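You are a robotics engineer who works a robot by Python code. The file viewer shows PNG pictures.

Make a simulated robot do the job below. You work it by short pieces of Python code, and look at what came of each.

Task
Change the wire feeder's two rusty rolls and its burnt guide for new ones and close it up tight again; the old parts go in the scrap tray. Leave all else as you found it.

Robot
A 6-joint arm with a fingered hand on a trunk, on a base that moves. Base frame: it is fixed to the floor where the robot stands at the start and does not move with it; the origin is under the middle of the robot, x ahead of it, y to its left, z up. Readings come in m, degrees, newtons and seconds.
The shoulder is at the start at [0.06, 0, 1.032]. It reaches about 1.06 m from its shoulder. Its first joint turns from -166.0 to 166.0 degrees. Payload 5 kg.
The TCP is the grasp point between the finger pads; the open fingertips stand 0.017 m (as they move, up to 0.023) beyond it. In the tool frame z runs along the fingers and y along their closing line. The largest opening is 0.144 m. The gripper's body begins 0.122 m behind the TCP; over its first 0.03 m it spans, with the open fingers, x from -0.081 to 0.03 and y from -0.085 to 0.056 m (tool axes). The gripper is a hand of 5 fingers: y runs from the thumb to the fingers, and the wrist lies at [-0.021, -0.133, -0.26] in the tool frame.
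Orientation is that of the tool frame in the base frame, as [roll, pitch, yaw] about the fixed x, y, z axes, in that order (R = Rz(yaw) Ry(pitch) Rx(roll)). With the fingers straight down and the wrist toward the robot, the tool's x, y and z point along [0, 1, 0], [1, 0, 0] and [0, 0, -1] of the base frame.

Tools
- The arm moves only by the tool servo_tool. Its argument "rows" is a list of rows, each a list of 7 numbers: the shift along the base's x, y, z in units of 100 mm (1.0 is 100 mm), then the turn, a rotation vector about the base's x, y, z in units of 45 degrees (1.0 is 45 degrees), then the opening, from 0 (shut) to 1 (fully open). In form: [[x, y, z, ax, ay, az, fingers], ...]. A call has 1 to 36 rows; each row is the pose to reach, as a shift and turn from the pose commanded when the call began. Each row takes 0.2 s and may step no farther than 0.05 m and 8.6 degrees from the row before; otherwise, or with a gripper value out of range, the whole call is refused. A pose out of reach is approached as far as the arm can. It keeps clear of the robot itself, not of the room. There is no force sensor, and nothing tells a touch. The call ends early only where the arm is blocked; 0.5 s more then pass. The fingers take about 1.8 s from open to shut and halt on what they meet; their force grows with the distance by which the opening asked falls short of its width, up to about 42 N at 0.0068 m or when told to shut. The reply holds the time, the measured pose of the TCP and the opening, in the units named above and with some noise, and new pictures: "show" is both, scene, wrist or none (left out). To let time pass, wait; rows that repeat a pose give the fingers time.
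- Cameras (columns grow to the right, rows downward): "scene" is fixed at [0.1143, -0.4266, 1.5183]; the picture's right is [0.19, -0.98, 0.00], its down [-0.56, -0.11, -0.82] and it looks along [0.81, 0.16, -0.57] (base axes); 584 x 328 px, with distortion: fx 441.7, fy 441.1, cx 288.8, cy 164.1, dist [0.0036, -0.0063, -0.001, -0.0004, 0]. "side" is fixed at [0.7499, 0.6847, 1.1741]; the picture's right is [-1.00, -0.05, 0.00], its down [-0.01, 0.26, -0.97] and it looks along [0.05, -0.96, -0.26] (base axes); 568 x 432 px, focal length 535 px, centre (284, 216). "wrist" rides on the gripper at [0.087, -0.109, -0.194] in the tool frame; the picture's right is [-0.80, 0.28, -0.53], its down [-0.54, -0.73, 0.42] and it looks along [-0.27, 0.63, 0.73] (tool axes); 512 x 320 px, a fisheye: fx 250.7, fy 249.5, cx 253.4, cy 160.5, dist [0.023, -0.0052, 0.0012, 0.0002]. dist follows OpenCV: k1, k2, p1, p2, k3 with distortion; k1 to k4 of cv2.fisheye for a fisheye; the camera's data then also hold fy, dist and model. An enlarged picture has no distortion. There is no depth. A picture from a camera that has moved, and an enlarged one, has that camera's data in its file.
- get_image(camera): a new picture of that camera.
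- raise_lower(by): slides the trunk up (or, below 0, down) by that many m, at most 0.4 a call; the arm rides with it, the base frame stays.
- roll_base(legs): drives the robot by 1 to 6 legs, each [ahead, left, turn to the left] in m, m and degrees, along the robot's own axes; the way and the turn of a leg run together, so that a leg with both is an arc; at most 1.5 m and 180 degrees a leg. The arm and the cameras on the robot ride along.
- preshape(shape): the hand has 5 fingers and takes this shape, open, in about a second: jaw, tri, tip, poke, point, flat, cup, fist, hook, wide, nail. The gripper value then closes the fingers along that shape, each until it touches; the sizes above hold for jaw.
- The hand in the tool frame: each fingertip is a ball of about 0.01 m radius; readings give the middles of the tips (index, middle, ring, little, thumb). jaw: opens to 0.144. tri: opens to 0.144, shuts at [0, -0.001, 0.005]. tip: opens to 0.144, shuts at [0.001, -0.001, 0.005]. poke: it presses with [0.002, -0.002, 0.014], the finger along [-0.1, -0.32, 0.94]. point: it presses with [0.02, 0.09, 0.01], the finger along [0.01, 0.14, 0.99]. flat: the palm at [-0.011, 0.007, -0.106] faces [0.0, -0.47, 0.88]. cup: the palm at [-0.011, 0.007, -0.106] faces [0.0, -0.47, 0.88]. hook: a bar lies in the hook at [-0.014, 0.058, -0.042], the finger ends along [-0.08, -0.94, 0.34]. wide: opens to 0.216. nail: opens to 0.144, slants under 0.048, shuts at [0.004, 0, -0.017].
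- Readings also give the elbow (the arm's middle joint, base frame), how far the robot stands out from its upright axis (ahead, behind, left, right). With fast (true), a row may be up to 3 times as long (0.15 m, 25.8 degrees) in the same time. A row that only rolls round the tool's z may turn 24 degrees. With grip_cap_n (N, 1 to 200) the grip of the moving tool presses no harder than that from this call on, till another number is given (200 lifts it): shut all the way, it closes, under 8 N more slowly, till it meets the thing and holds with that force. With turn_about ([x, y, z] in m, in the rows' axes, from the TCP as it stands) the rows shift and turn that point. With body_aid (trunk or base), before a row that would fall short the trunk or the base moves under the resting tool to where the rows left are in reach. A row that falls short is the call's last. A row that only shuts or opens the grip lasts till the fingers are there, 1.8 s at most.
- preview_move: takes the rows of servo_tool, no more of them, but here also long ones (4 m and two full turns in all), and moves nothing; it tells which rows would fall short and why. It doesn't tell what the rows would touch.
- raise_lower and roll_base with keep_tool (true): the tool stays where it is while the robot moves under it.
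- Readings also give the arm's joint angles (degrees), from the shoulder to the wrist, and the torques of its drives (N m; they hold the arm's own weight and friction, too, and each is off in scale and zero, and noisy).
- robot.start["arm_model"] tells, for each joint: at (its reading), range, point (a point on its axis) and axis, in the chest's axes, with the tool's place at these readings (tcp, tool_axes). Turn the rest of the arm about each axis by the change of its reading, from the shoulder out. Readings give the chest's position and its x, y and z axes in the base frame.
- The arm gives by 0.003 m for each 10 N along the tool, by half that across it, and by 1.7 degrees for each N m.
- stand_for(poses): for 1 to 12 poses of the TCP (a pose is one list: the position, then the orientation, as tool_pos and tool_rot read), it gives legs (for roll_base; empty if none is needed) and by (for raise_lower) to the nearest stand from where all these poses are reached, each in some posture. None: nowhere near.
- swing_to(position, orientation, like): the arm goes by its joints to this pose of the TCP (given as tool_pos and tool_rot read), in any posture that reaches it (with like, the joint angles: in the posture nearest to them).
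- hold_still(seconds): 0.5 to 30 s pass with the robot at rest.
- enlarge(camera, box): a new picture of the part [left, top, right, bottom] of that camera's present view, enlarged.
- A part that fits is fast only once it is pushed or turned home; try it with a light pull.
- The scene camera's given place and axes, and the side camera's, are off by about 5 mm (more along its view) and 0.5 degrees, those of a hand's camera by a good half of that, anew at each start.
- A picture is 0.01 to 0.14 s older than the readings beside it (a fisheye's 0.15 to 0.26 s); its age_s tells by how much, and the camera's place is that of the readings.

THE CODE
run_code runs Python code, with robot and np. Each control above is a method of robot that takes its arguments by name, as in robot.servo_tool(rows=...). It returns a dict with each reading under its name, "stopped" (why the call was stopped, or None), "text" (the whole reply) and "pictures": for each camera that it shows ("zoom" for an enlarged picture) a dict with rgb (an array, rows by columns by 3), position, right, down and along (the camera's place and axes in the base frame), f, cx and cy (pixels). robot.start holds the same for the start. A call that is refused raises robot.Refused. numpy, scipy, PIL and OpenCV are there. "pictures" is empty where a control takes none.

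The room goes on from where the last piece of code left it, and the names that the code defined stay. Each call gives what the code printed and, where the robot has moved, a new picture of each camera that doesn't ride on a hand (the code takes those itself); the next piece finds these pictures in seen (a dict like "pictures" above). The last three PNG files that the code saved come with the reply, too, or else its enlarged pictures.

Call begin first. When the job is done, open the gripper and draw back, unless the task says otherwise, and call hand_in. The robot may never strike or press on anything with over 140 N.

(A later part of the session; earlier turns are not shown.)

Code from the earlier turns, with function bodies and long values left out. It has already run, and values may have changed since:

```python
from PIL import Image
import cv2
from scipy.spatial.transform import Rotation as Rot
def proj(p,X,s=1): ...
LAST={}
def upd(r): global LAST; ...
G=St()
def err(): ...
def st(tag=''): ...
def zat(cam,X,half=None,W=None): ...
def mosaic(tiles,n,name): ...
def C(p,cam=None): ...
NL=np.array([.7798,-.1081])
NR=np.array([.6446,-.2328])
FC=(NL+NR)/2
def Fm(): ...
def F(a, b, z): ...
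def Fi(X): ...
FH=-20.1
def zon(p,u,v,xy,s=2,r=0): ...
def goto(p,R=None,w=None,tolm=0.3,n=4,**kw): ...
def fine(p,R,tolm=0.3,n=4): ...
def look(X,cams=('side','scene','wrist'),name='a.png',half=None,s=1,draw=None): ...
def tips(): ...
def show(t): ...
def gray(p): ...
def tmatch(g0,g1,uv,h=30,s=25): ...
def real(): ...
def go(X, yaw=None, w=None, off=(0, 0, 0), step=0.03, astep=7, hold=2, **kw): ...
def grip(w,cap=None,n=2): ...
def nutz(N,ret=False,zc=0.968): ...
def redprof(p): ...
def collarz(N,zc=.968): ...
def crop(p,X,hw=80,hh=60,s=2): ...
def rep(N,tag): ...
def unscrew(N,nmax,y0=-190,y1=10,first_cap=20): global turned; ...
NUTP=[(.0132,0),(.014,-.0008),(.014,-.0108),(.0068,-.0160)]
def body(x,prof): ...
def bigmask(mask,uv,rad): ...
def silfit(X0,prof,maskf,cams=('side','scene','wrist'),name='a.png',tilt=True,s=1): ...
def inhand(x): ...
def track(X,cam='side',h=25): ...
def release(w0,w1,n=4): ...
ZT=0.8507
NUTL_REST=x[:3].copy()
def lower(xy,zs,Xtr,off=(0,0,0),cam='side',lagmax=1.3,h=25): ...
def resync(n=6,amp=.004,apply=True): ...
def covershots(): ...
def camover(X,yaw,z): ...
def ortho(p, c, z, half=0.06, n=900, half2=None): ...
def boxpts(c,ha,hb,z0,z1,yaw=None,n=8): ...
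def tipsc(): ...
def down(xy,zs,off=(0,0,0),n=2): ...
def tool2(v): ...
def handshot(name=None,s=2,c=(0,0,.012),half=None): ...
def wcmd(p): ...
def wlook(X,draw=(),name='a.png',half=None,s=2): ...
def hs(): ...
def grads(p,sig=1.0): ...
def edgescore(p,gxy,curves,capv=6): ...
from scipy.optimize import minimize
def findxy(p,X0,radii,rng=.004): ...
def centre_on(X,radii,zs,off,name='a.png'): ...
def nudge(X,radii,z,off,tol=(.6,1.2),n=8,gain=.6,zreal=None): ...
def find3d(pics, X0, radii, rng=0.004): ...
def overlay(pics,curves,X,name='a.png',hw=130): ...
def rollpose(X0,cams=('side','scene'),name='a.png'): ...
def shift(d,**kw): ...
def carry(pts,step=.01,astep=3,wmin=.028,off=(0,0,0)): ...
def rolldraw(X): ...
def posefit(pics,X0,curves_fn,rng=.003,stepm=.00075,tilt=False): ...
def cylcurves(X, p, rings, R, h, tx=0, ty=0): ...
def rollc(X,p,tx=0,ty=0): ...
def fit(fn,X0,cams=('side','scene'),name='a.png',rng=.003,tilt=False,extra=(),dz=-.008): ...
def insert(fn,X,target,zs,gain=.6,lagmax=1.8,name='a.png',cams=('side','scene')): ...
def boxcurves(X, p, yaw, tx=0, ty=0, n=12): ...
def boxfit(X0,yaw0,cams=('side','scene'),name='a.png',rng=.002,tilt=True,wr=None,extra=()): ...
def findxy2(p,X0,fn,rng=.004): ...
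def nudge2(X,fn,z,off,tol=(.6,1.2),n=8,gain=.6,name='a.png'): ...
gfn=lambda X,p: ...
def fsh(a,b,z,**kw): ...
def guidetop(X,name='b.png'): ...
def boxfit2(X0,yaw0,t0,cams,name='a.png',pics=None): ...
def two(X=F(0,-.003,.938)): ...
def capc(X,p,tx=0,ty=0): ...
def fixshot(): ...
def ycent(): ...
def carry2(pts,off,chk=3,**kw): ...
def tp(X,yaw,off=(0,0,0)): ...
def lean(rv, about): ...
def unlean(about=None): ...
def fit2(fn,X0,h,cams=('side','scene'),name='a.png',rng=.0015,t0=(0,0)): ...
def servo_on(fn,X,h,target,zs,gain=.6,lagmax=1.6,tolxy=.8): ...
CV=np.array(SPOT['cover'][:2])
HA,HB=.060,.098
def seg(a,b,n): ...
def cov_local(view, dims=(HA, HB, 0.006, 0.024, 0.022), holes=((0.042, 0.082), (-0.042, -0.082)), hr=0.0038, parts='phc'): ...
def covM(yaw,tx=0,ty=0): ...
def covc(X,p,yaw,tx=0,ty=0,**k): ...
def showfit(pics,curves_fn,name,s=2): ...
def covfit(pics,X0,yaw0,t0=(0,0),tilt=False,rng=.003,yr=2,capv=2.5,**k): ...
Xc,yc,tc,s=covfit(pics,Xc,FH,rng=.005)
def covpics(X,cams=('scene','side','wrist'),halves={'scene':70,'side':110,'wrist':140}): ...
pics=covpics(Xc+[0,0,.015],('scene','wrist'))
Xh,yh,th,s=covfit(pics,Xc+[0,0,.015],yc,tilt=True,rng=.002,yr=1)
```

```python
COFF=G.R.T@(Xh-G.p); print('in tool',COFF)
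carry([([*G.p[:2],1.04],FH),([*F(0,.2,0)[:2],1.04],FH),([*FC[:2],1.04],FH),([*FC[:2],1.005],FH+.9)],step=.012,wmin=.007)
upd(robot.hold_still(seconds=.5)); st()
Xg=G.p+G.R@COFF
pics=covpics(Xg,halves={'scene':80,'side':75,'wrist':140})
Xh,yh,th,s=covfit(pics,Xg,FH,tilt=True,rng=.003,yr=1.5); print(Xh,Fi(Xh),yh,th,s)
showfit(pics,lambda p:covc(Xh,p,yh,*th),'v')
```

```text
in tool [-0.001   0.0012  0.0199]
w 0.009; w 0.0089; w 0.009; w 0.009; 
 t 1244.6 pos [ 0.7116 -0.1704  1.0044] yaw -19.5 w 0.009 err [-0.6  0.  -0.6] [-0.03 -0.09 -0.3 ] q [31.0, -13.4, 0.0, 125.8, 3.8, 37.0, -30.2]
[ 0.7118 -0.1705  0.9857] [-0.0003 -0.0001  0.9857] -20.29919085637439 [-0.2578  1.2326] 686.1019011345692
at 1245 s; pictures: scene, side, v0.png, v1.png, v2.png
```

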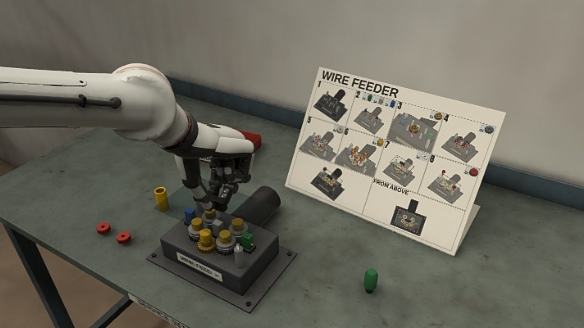

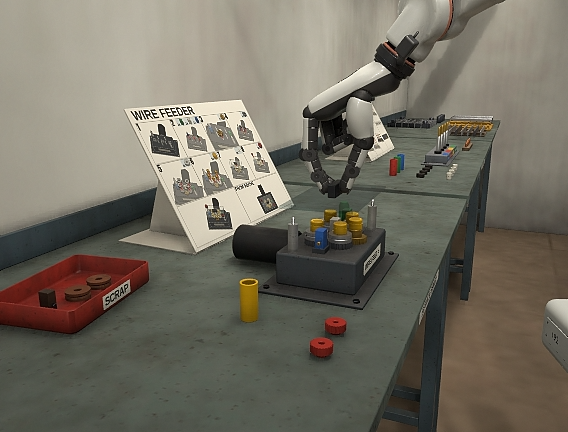

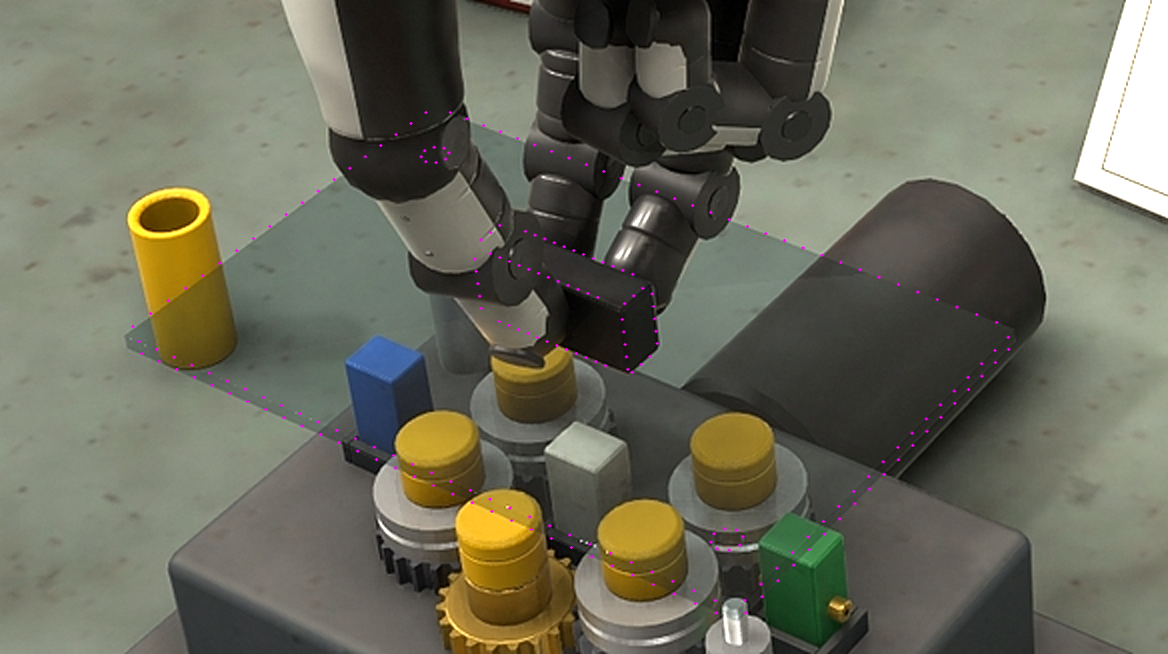

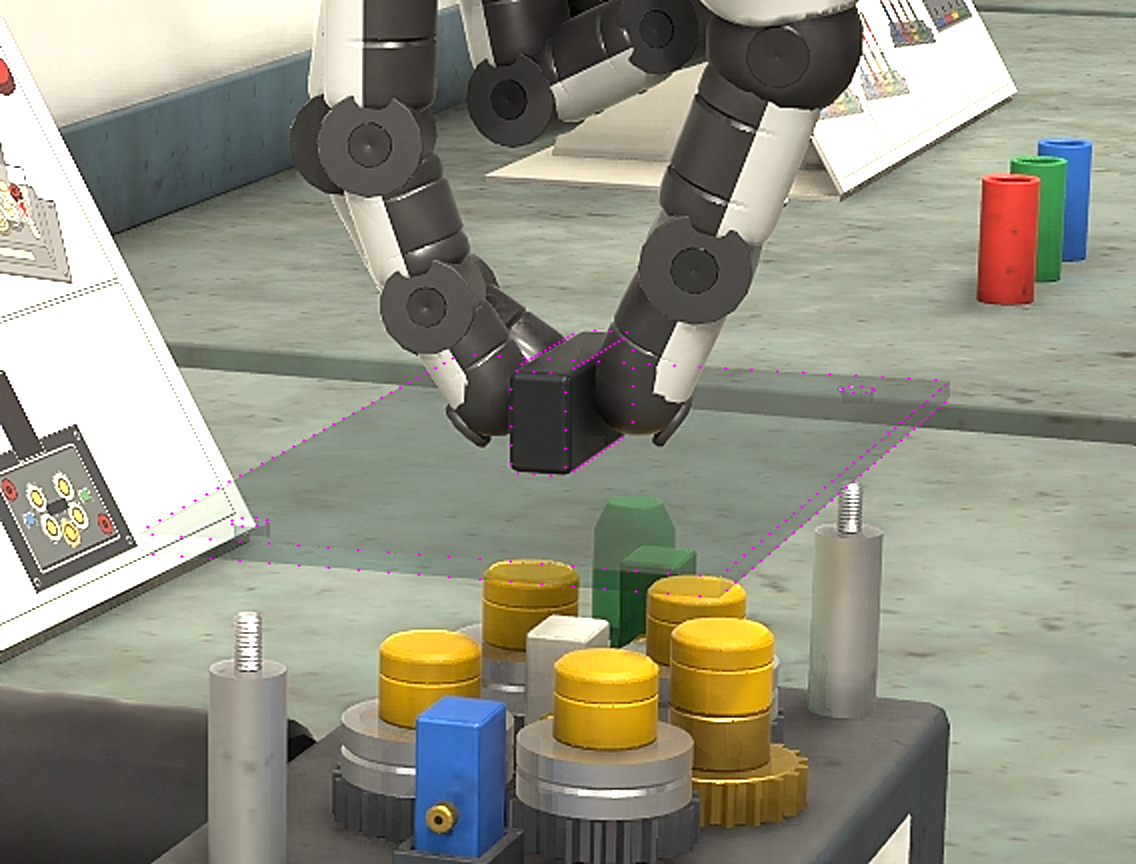

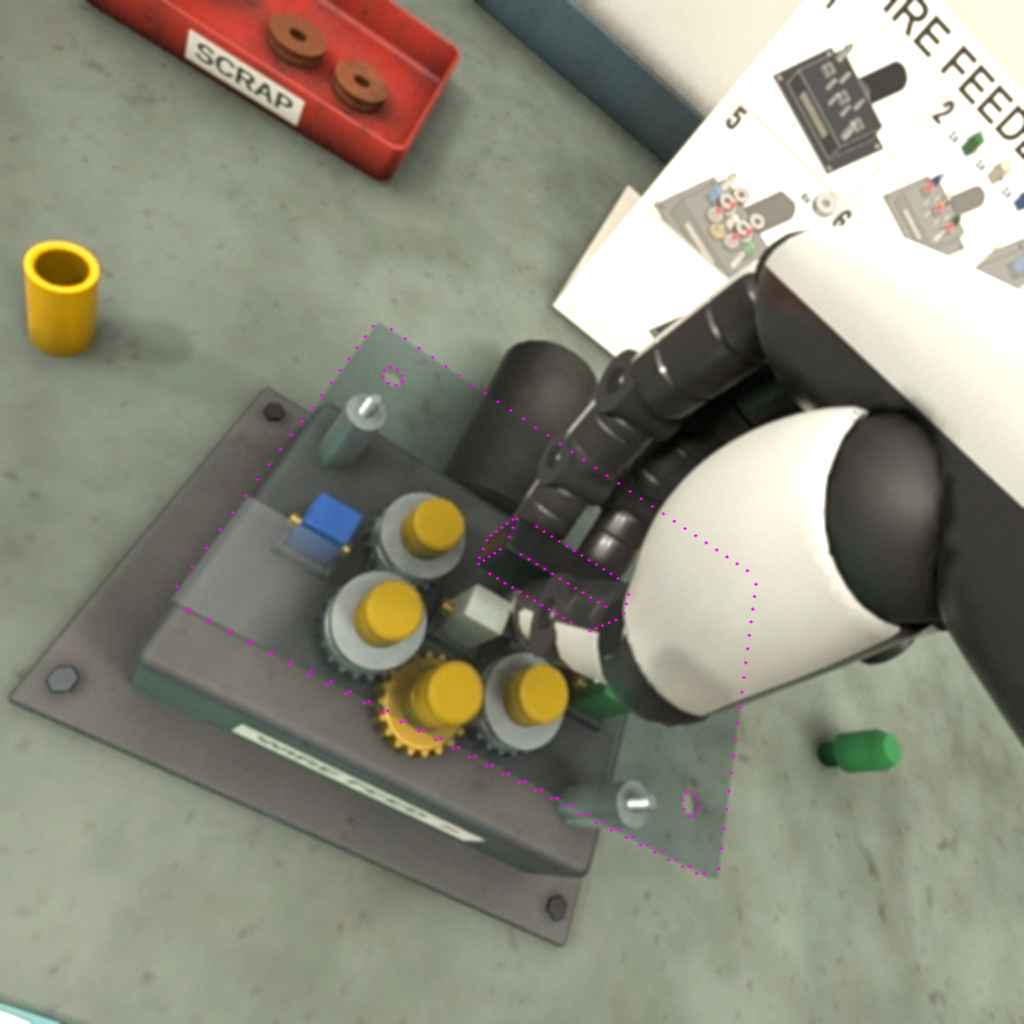

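```python
lean(Rot.from_euler('z',FH,degrees=True).apply([.25,-1.2,0])+[0,0,.15],Xh)
shift([0,0,.9715-Xh[2]],step=.004); Xg=np.array([*FC[:2],.9715])
def covstate(Xg,t0=(0,0),name='a.png'):
    pics=[C(zat('scene',Xg-[.01,.01,0],half=84)),C(zat('side',Xg,half=75))]
    hp=[C(zat('side',[*NL[:2],.965])),C(zat('side',[*NR[:2],.965])),C(zat('scene',[*NR[:2],.965]))]
    Xh,yh,th,s=covfit(pics+hp,Xg,FH,t0=t0,tilt=True,rng=.002,yr=1)
    M=covM(yh,*th); H=[Xh+M@[.0421*k,.0818*k,-.004] for k in(1,-1)]
    print('cover',Xh,'yaw %.2f'%yh,'tilt',np.round(th,1),'score %.0f'%s,'| hole L',((H[0][:2]-NL[:2])*1000).round(1),'z %.4f'%H[0][2],'hole R',((H[1][:2]-NR[:2])*1000).round(1),'z %.4f'%H[1][2])
    ims=[]
    for p,N_ in zip(hp,(NL,NR,NR)):
        u,v=proj(p,[*N_[:2],.963])[0]; im=np.array(Image.fromarray(p['rgb']).crop((int(u)-50,int(v)-55,int(u)+50,int(v)+55)).resize((400,440),Image.BICUBIC))
        ims.append(np.clip(im*1.3,0,255).astype(np.uint8))
    mosaic(ims,3,name)
    return Xh,yh,th,H
Xh,yh,th,H=covstate(Xg)
```

```text
cover [ 0.7128 -0.1708  0.9715] yaw -19.83 tilt [ 0.1 -0.8] score 889 | hole L [ 0.4 -0.1] z 0.9682 hole R [ 0.9 -0.7] z 0.9667
at 1247 s; pictures: scene, side, a.png
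```

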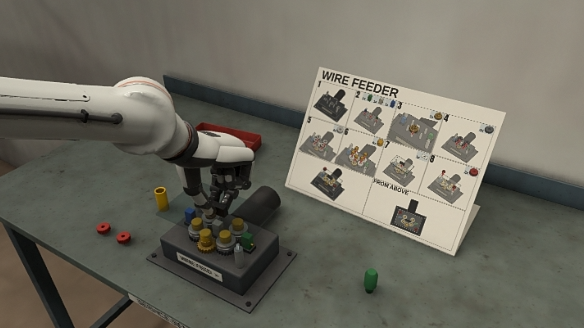

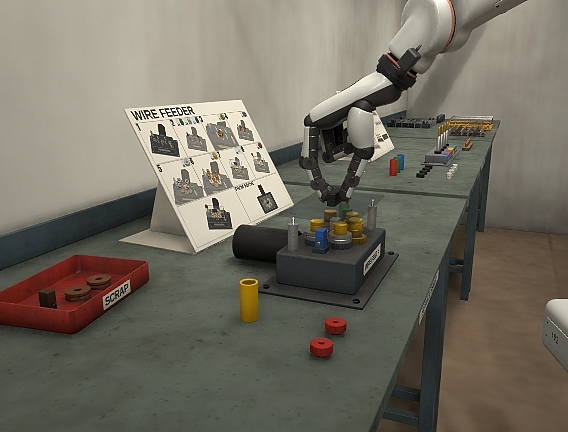

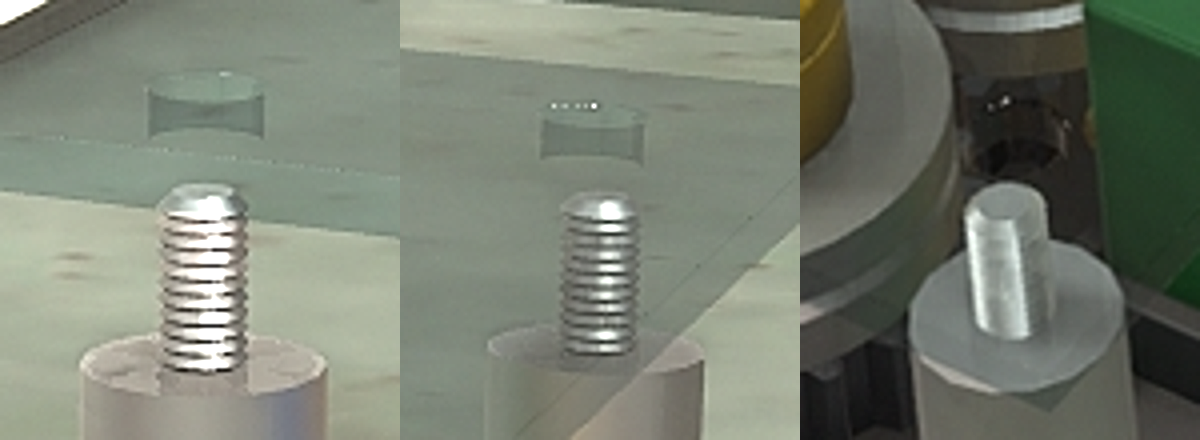

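```python
d=np.array([-.0004,.0004,-.003]); shift(d,step=.001); Xh,yh,th,H=covstate(Xh+d,th,name='b.png'); print(err()[0].round(1),LAST['joint torques'])
e=-((H[0][:2]-NL[:2])+(H[1][:2]-NR[:2]))/2
d=np.r_[e*.5,-.003]; shift(d,step=.001); Xh,yh,th,H=covstate(Xh+d,th); print(err()[0].round(1),LAST['joint torques'])
```

```text
cover [ 0.7118 -0.1708  0.9678] yaw -19.85 tilt [-0.5 -0.5] score 875 | hole L [-0.6 -0.1] z 0.9635 hole R [-0.1 -0.7] z 0.9641
[-0.6  0.7  0.4] [-1.01, -12.99, 2.36, -17.64, 0.64, -1.81, -0.12]
cover [ 0.7121 -0.1702  0.9654] yaw -19.99 tilt [-0.1 -1. ] score 918 | hole L [-0.1  0.4] z 0.9620 hole R [0.  0.1] z 0.9608
[ 0.2 -0.7  0.6] [-0.58, -13.46, 2.26, -17.87, 0.84, -1.65, -0.11]
at 1249 s; pictures: scene, side, b.png, a.png
```

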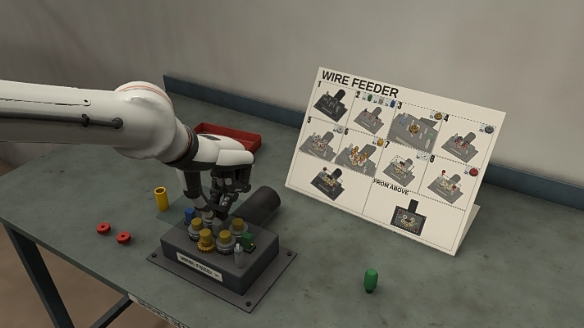

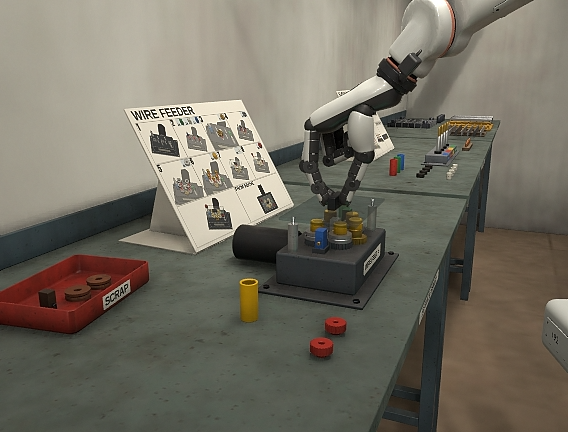

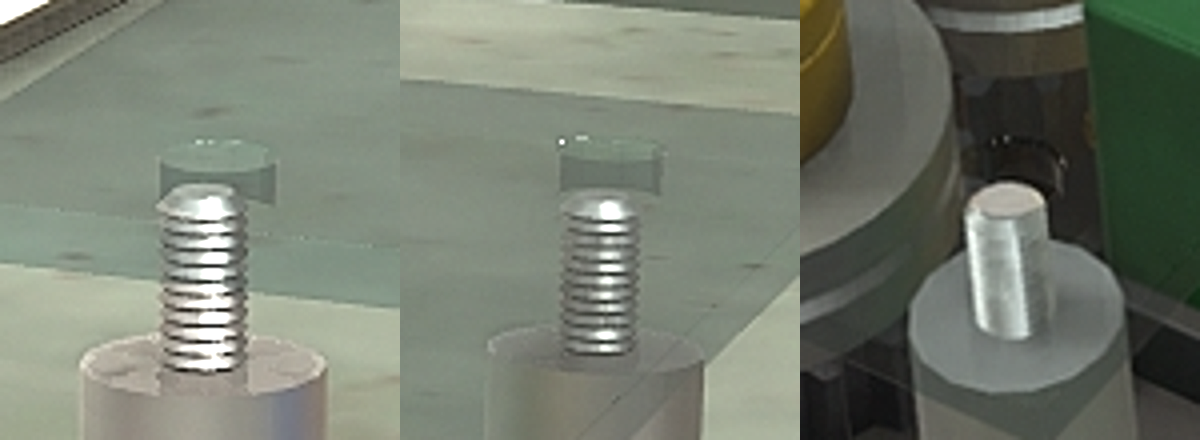

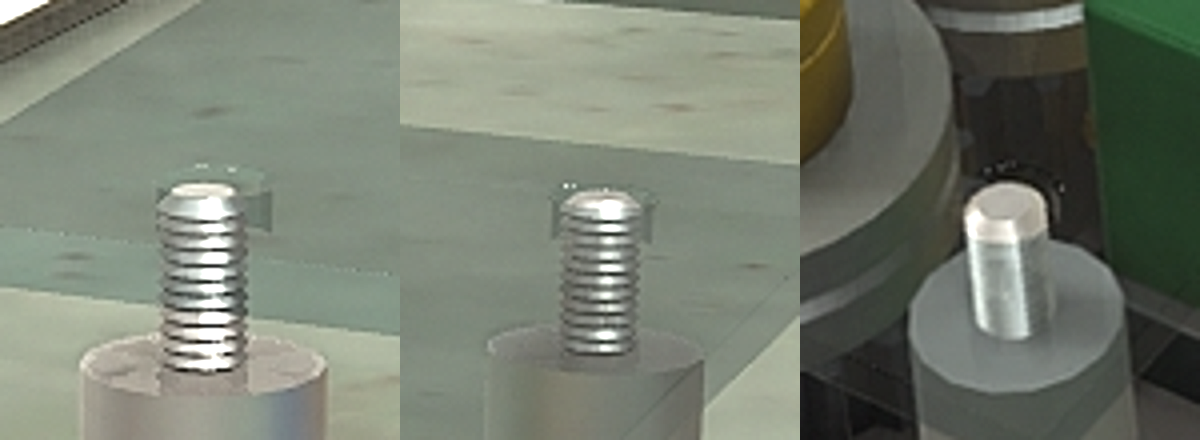

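```python
d=np.array([.0002,0,-.004]); shift(d,step=.001); Xh,yh,th,H=covstate(Xh+d,th,name='b.png'); print(err()[0].round(1),LAST['joint torques'])
d=np.array([0,0,.9570-Xh[2]]); shift(d,step=.001); Xh,yh,th,H=covstate(Xh+d,(0,0)); print(err()[0].round(1),LAST['joint torques'])
```

```text
cover [ 0.712  -0.1703  0.9614] yaw -19.98 tilt [ 0.2 -1.1] score 905 | hole L [-0.2  0.3] z 0.9585 hole R [-0.  0.] z 0.9563
[-1.1  0.5  0.3] [-0.94, -13.89, 1.56, -17.2, 0.65, -1.7, -0.19]
cover [ 0.7123 -0.1703  0.9577] yaw -19.76 tilt [-0.3 -0.5] score 877 | hole L [-0.2  0.5] z 0.9537 hole R [ 0.4 -0.3] z 0.9538
[ 0.2 -0.2 -0.5] [-1.39, -12.13, 2.08, -16.57, 0.7, -1.38, -0.1]
at 1252 s; pictures: scene, side, b.png, a.png
```

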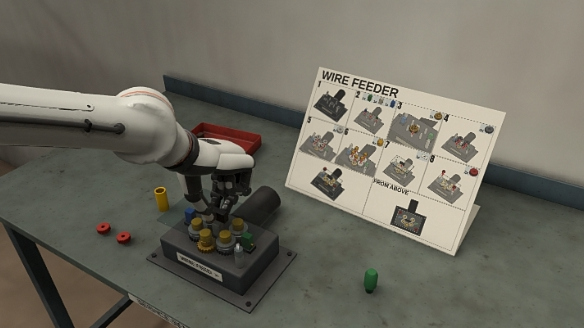

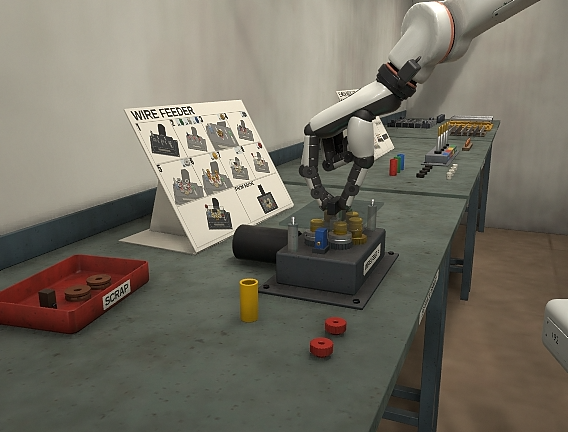

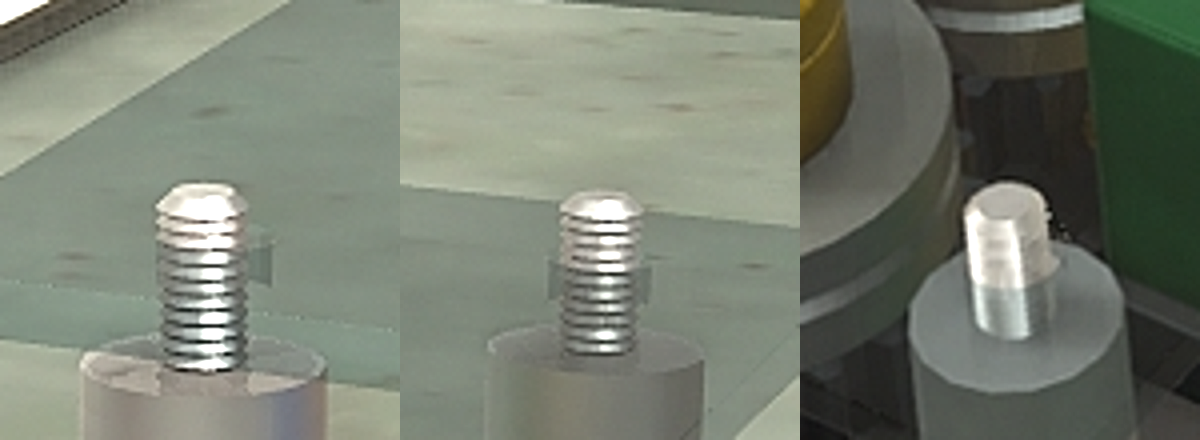

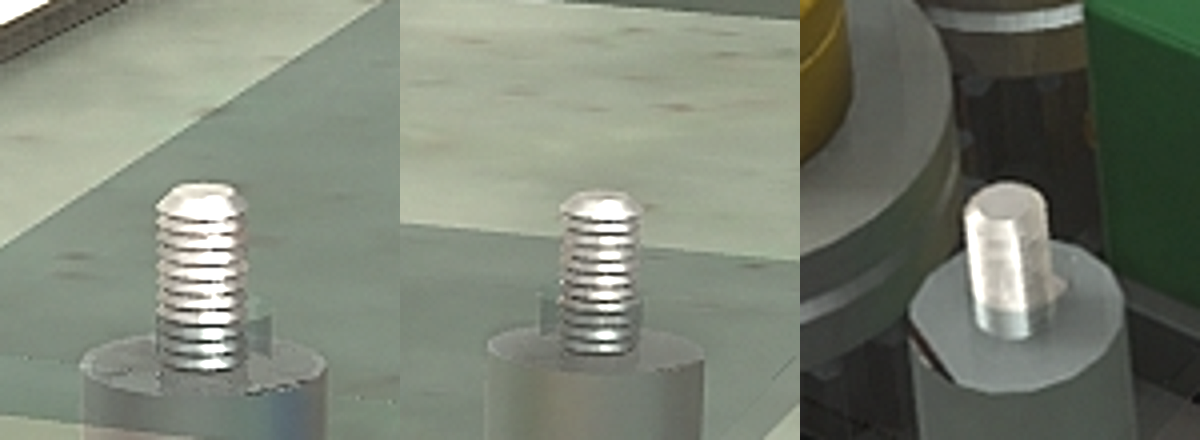

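```python
go(G.p+[0,0,-.0003],G.yaw-.35)
print(release(.009,.030,5))
shift([0,0,.01],step=.003); shift([0,0,.05],step=.012); unlean(); st()
Xh,yh,th,H=covstate(np.array([*FC[:2],.9575]),(0,0))
pics=[C(zat('side',Xh,half=75))]; showfit(pics,lambda p:covc(Xh,p,yh,*th),'v')
```

```text
0.0286
 t 1259.0 pos [ 0.7131 -0.1704  1.0365] yaw -19.9 w 0.0287 err [ 1.3 -0.6  0.4] [ 0.25 -0.2  -0.35] q [30.9, -14.8, 0.0, 122.5, 0.7, 42.2, -29.1]
cover [ 0.7121 -0.1701  0.9577] yaw -19.87 tilt [0.  0.2] score 1063 | hole L [-0.3  0.6] z 0.9536 hole R [0.1 0. ] z 0.9538
at 1259 s; pictures: scene, side, a.png, v0.png
```

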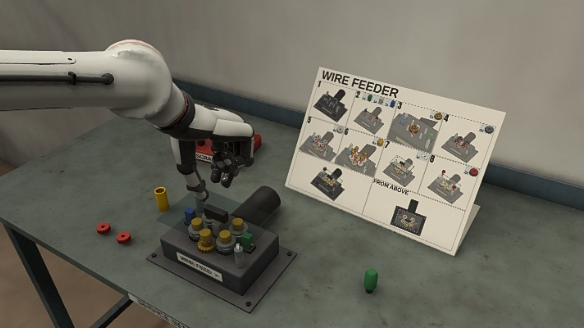

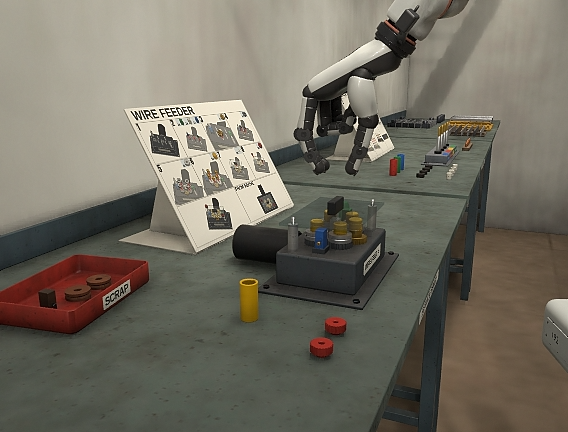

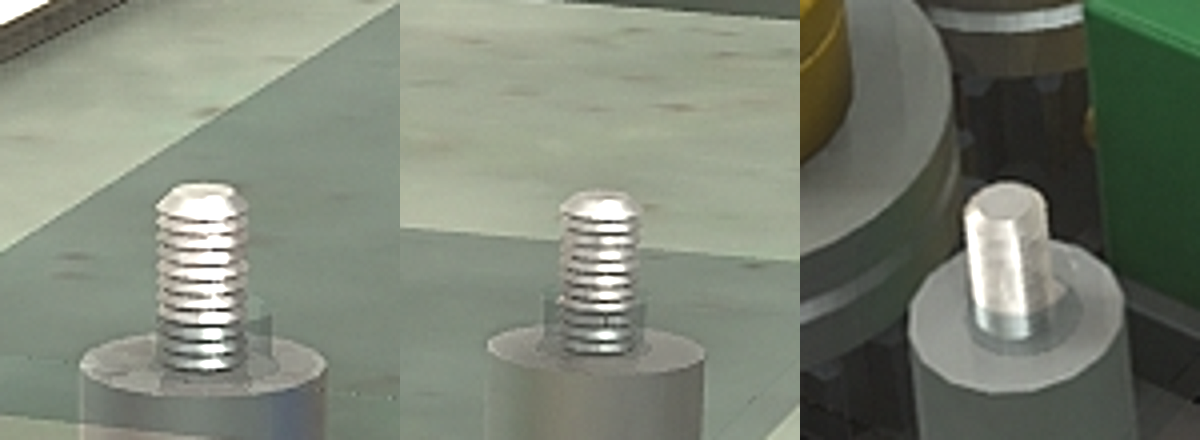

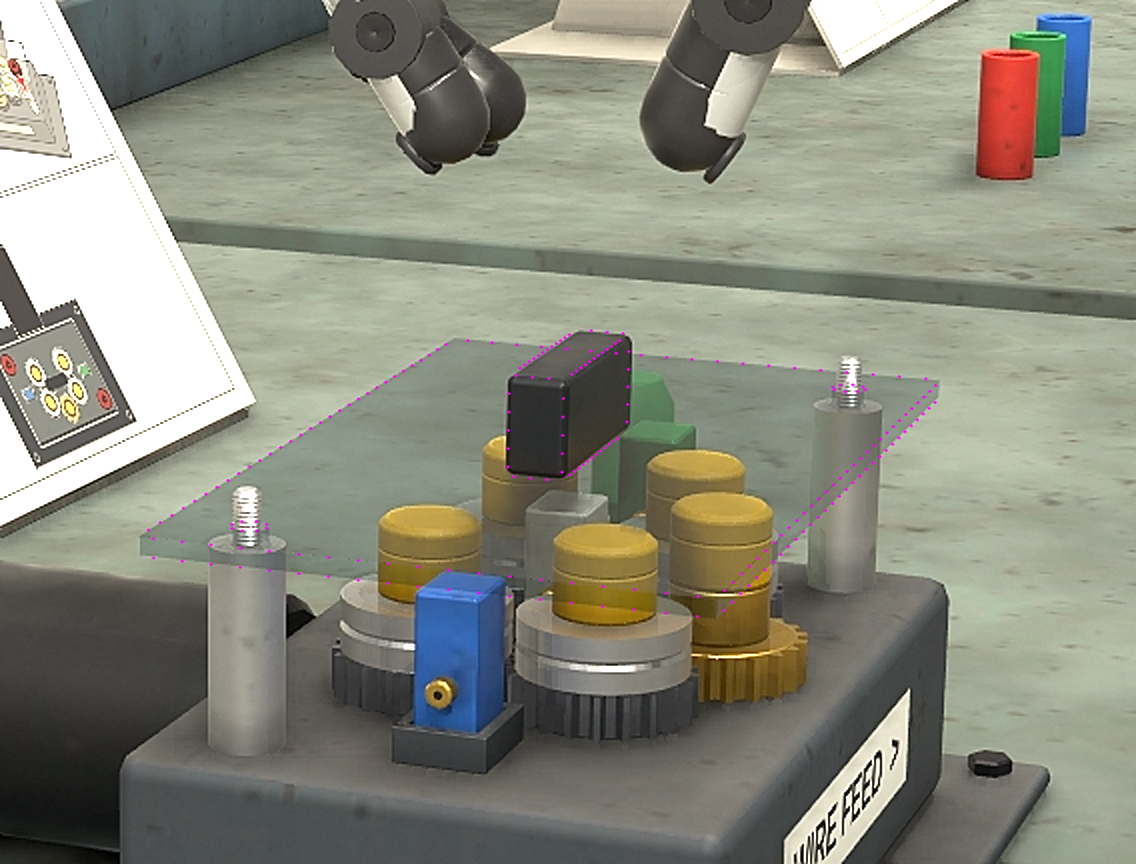

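```python
print(NUTP)
def nutc(X,p,tx=0,ty=0,R0=.0133,hb=.012,rc=.007,H=.016,rh=.003):
    M=Rot.from_rotvec([tx,ty,0],degrees=True).as_matrix()
    v=M.T@(p['position']-X); a=np.arctan2(v[1],v[0]); el=np.arctan2(v[2],np.hypot(v[0],v[1])); out=[]
    def arc(r,dz,a0,a1,s=6):
        t=a+np.radians(np.arange(a0,a1+1,s)); return np.stack([r*np.cos(t),r*np.sin(t),np.full(len(t),dz)],1)@M.T+X
    out+=[arc(R0,0,110,250),arc(R0,0,-70,70),arc(R0,-hb,-80,80),arc(rh,0,0,359,12)]
    if el<np.radians(25): out.append(arc(rc,-H,-70,70,10))
    for s in(-1,1):
        t=a+s*np.pi/2; zz=np.linspace(-.001,-hb+.001,14); out.append(np.stack([np.full(14,R0*np.cos(t)),np.full(14,R0*np.sin(t)),zz],1)@M.T+X)
    return out
grip(.042)
go([*NUTL_REST[:2],1.04],-20,step=.025)
go([*NUTL_REST[:2],.92],-20,step=.02); st()
XN=np.array(NUTL_REST,float); print(XN)
pics=[C(zat('side',XN)),C(zat('scene',XN)),wcmd(C(zat('wrist',XN)))]
XN,t,s=posefit(pics[:2],XN,nutc,.0015); print(XN,s)
showfit(pics,lambda p:nutc(XN,p),'v')
```

```text
[(0.0132, 0), (0.014, -0.0008), (0.014, -0.0108), (0.0068, -0.016)]
 t 1264.1 pos [0.7186 0.0503 0.919 ] yaw -19.8 w 0.0392 err [-0.8  1.5 -1. ] [ 0.15 -0.16  0.2 ] q [-7.4, -14.1, 0.0, 139.6, -46.5, 29.8, 50.9]
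[0.7194 0.0488 0.8668]
[0.719  0.0484 0.866 ] 168.84724303695435
at 1264 s; pictures: scene, side, v0.png, v1.png, v2.png
```

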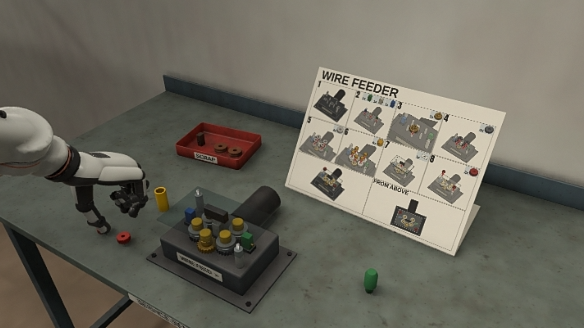

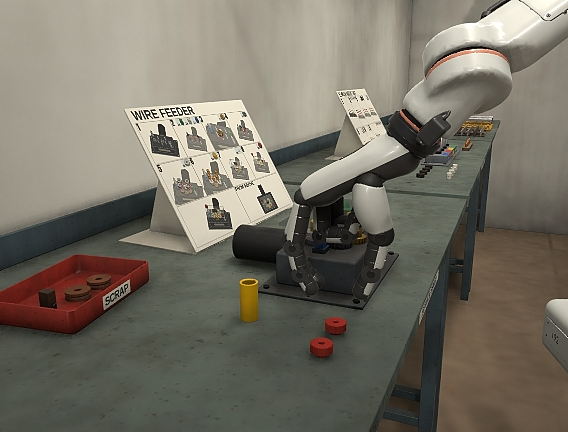

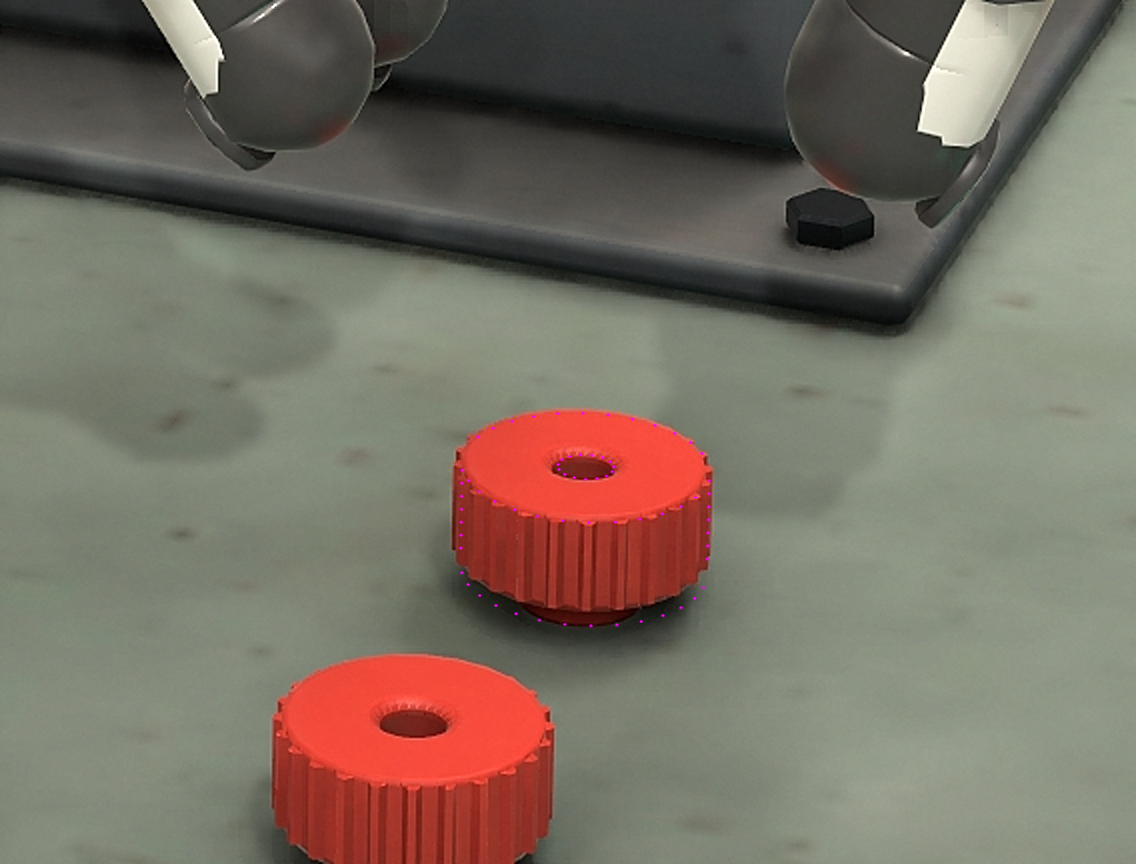

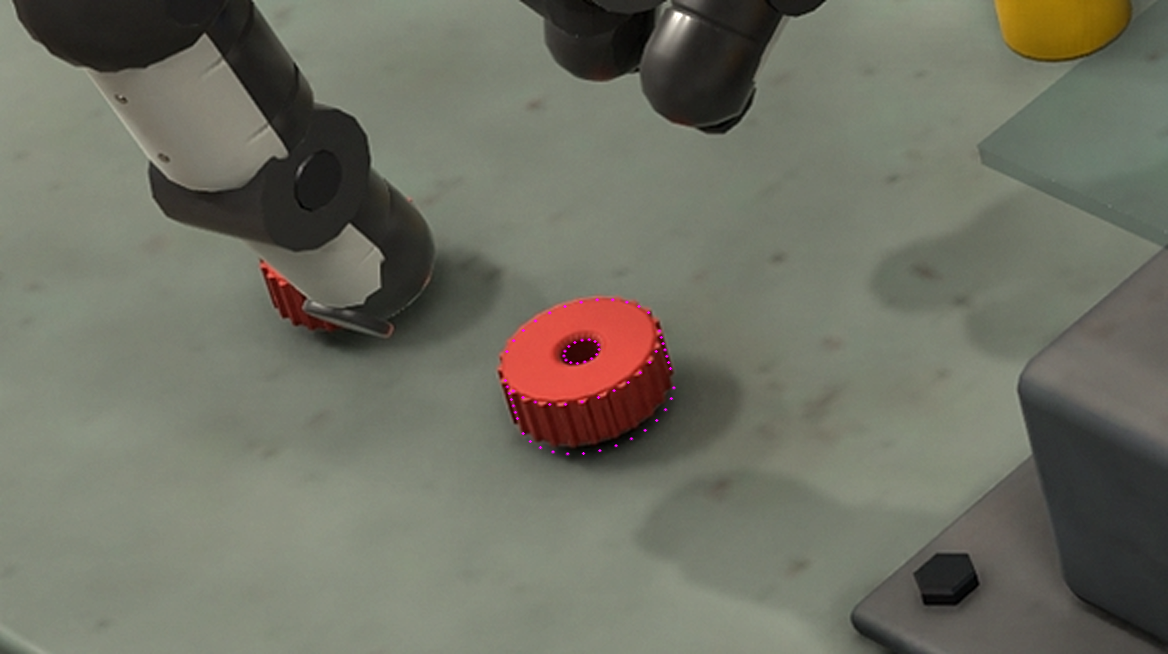

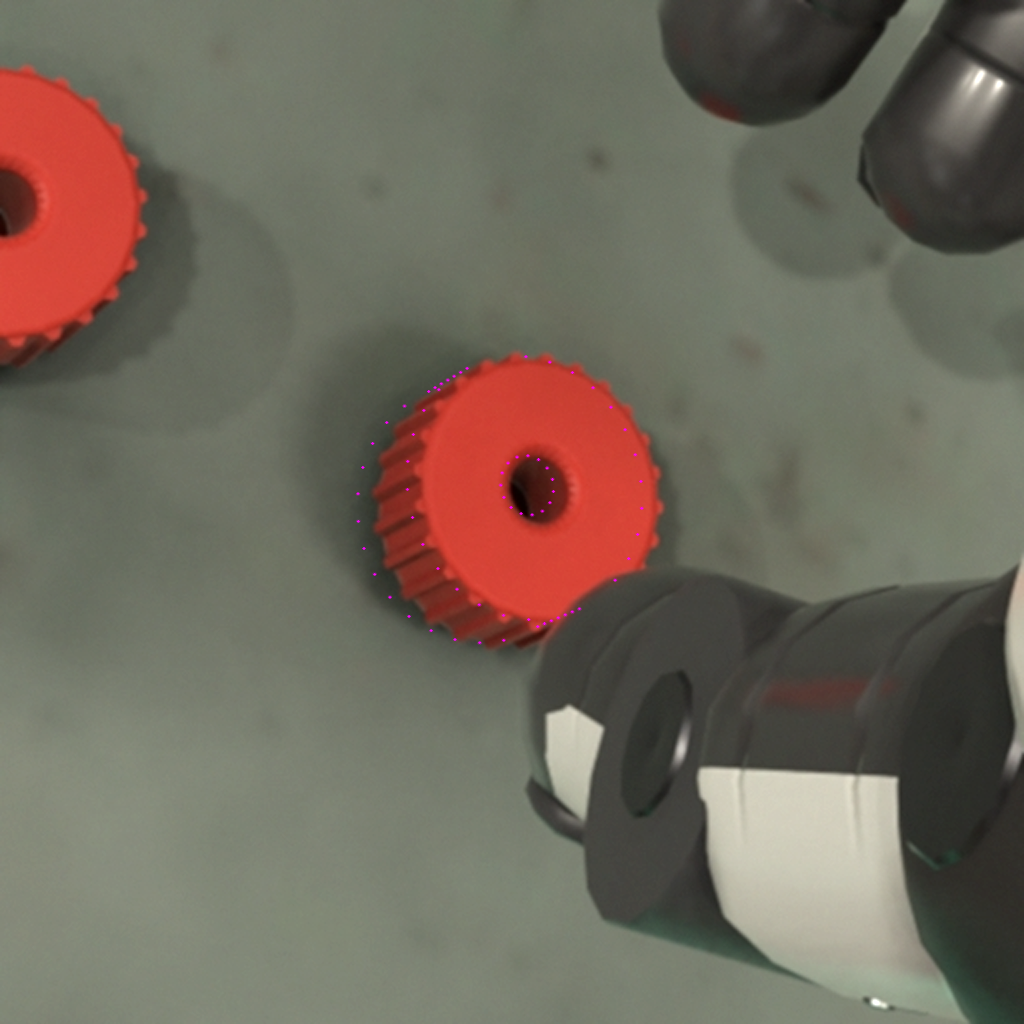

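```python
def nutc(X,p,tx=0,ty=0,R0=.0133,R1=.0139,hb=.0108,rc=.0068,H=.016,rh=.0032):
    M=Rot.from_rotvec([tx,ty,0],degrees=True).as_matrix()
    v=M.T@(p['position']-X); a=np.arctan2(v[1],v[0]); el=np.arctan2(v[2],np.hypot(v[0],v[1])); out=[]
    def arc(r,dz,a0,a1,s=6):
        t=a+np.radians(np.arange(a0,a1+1,s)); return np.stack([r*np.cos(t),r*np.sin(t),np.full(len(t),dz)],1)@M.T+X
    out+=[arc(R0,0,110,250),arc(R0+.0002,-.0003,-70,70),arc(R1-.0002,-hb,-80,80),arc(rh,-.0005,0,359,10)]
    if el<np.radians(25): out.append(arc(rc,-H,-60,60,8))
    for s in(-1,1):
        t=a+s*np.pi/2; zz=np.linspace(-.001,-hb+.001,14); out.append(np.stack([np.full(14,R1*np.cos(t)),np.full(14,R1*np.sin(t)),zz],1)@M.T+X)
    return out
XN,t,s=posefit(pics[:2],XN,nutc,.0015); print(XN,s)
XN2,t,s=posefit(pics[:2],XN,nutc,.0008,tilt=True); print(XN2,t,s)
showfit(pics[:2],lambda p:nutc(XN,p),'v')
go([*XN[:2],.885],-20,step=.008); resync(6,.003)
aim=nudge2([*XN[:2],.8668],nutc,.876,(-.0005,.0008,0),tol=(.8,1.))
print(aim,LAST['fingertips'])
```

```text
[0.7193 0.0489 0.8667] 221.09475215311838
[0.7193 0.0488 0.8666] [ 1.3421 -0.3128] 230.507566400207
resync mean [-0.86  1.75 -0.17] sd [0.42 0.63 0.56] rot [ 0.14 -0.19  0.12]
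in tool err [ 0.4 -3.3] score 65 [ 1.2 -0.9 -0.3]
in tool err [-1.  -1.9] score 64 [ 1.3 -0.9  0.8]
in tool err [ 0.3 -0.4] score 67 [ 1.4 -1.   0.7]
[0.7162 0.0496 0.8668] [[0.0121, 0.0308, 0.0064], [-0.0123, 0.0307, 0.0048], [-0.035, -0.01, -0.0795], [-0.052, -0.0121, -0.0881], [-0.0002, -0.0314, 0.0037]]
at 1275 s; pictures: scene, side, v0.png, v1.png, a.png
```

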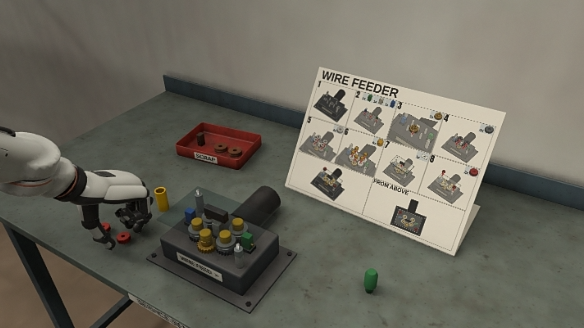

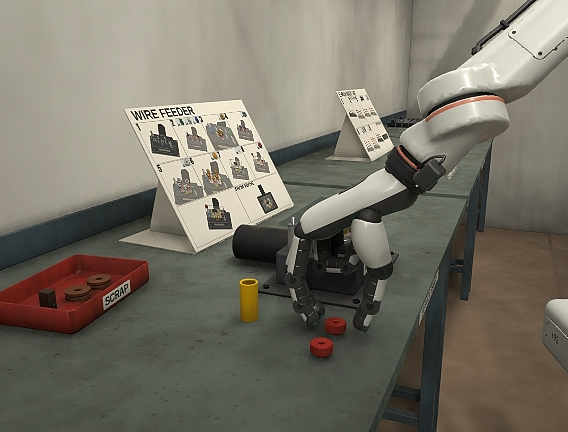

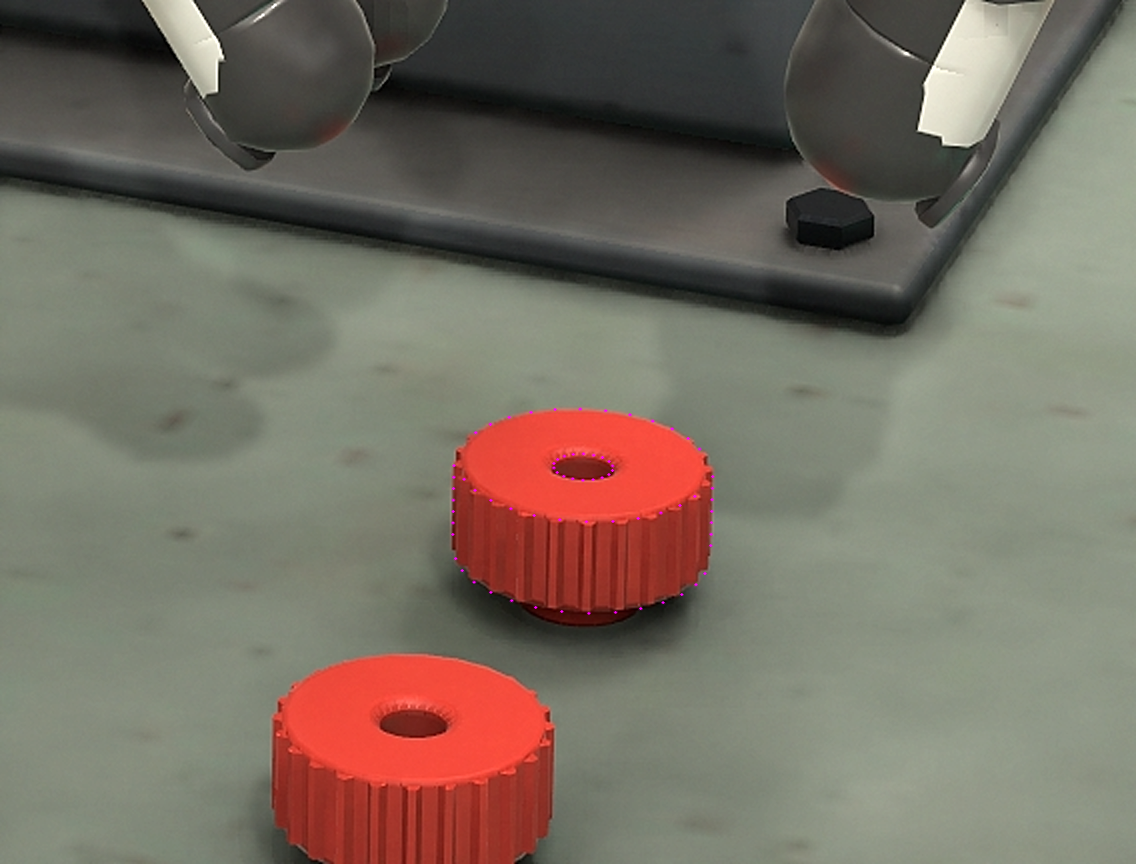

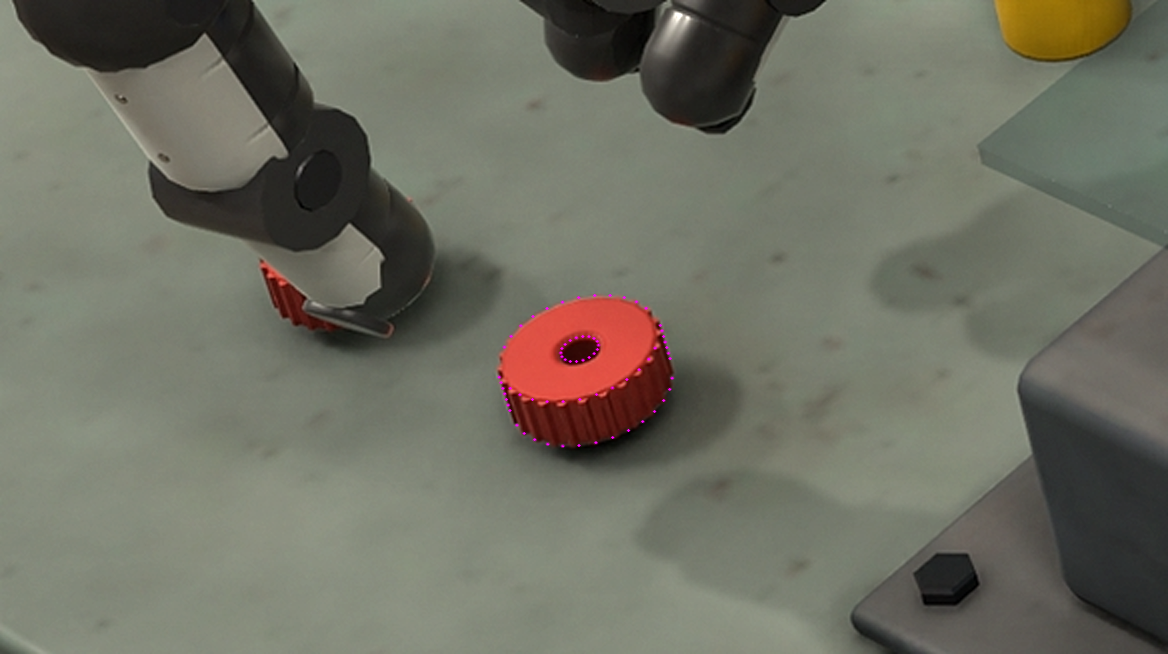

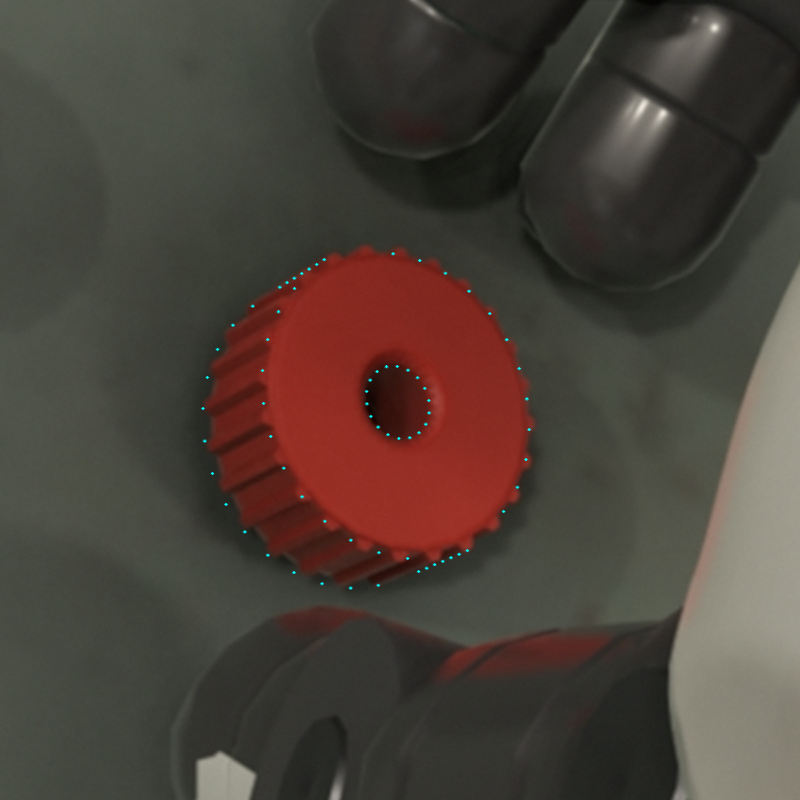

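```python
NO=(-.0005,.0008,0)
down(aim,[.872,.8685],NO)
print(grip(.032),grip(0,cap=8,n=3),LAST['fingertips'])
print(grip(0,cap=15,n=2))
shift([0,0,.02],step=.003); st()
X,t,B=fit2(nutc,[*XN[:2],.8868],.016,rng=.003)
print('in tool',(G.R.T@(X-G.p)*1000).round(1))
```

```text
0.8720 err [ 1.1 -1.4  0.9] w 0.0392 tq [-1.32, -12.41, 1.26, -14.4, -0.79, -0.59, -0.18] [0.0121, 0.0308, 0.0064] [-0.0002, -0.0314, 0.0037]
0.8685 err [ 0.7 -0.9  0.1] w 0.0392 tq [-0.89, -12.98, 1.66, -14.88, -0.67, -0.55, -0.11] [0.0121, 0.0308, 0.0064] [-0.0002, -0.0314, 0.0037]
0.0318 0.0174 [[0.0117, 0.0206, 0.0058], [-0.0123, 0.0187, 0.0065], [-0.0351, -0.0091, -0.0905], [-0.0506, -0.0092, -0.097], [-0.0001, -0.0203, 0.0041]]
0.0184
 t 1281.4 pos [0.716  0.0489 0.8893] yaw -20.2 w 0.0179 err [ 0.4 -1.4  0.8] [ 0.01  0.32 -0.2 ] q [-7.6, -10.8, 0.0, 141.4, -53.1, 26.2, 60.5]
top [0.7201 0.0486 0.8866] bottom [0.7193 0.0485 0.8706] tilt [-0.4  2.9] score 162
in tool [-0.1  4.8  1.9]
at 1281 s; pictures: scene, side, a.png
```

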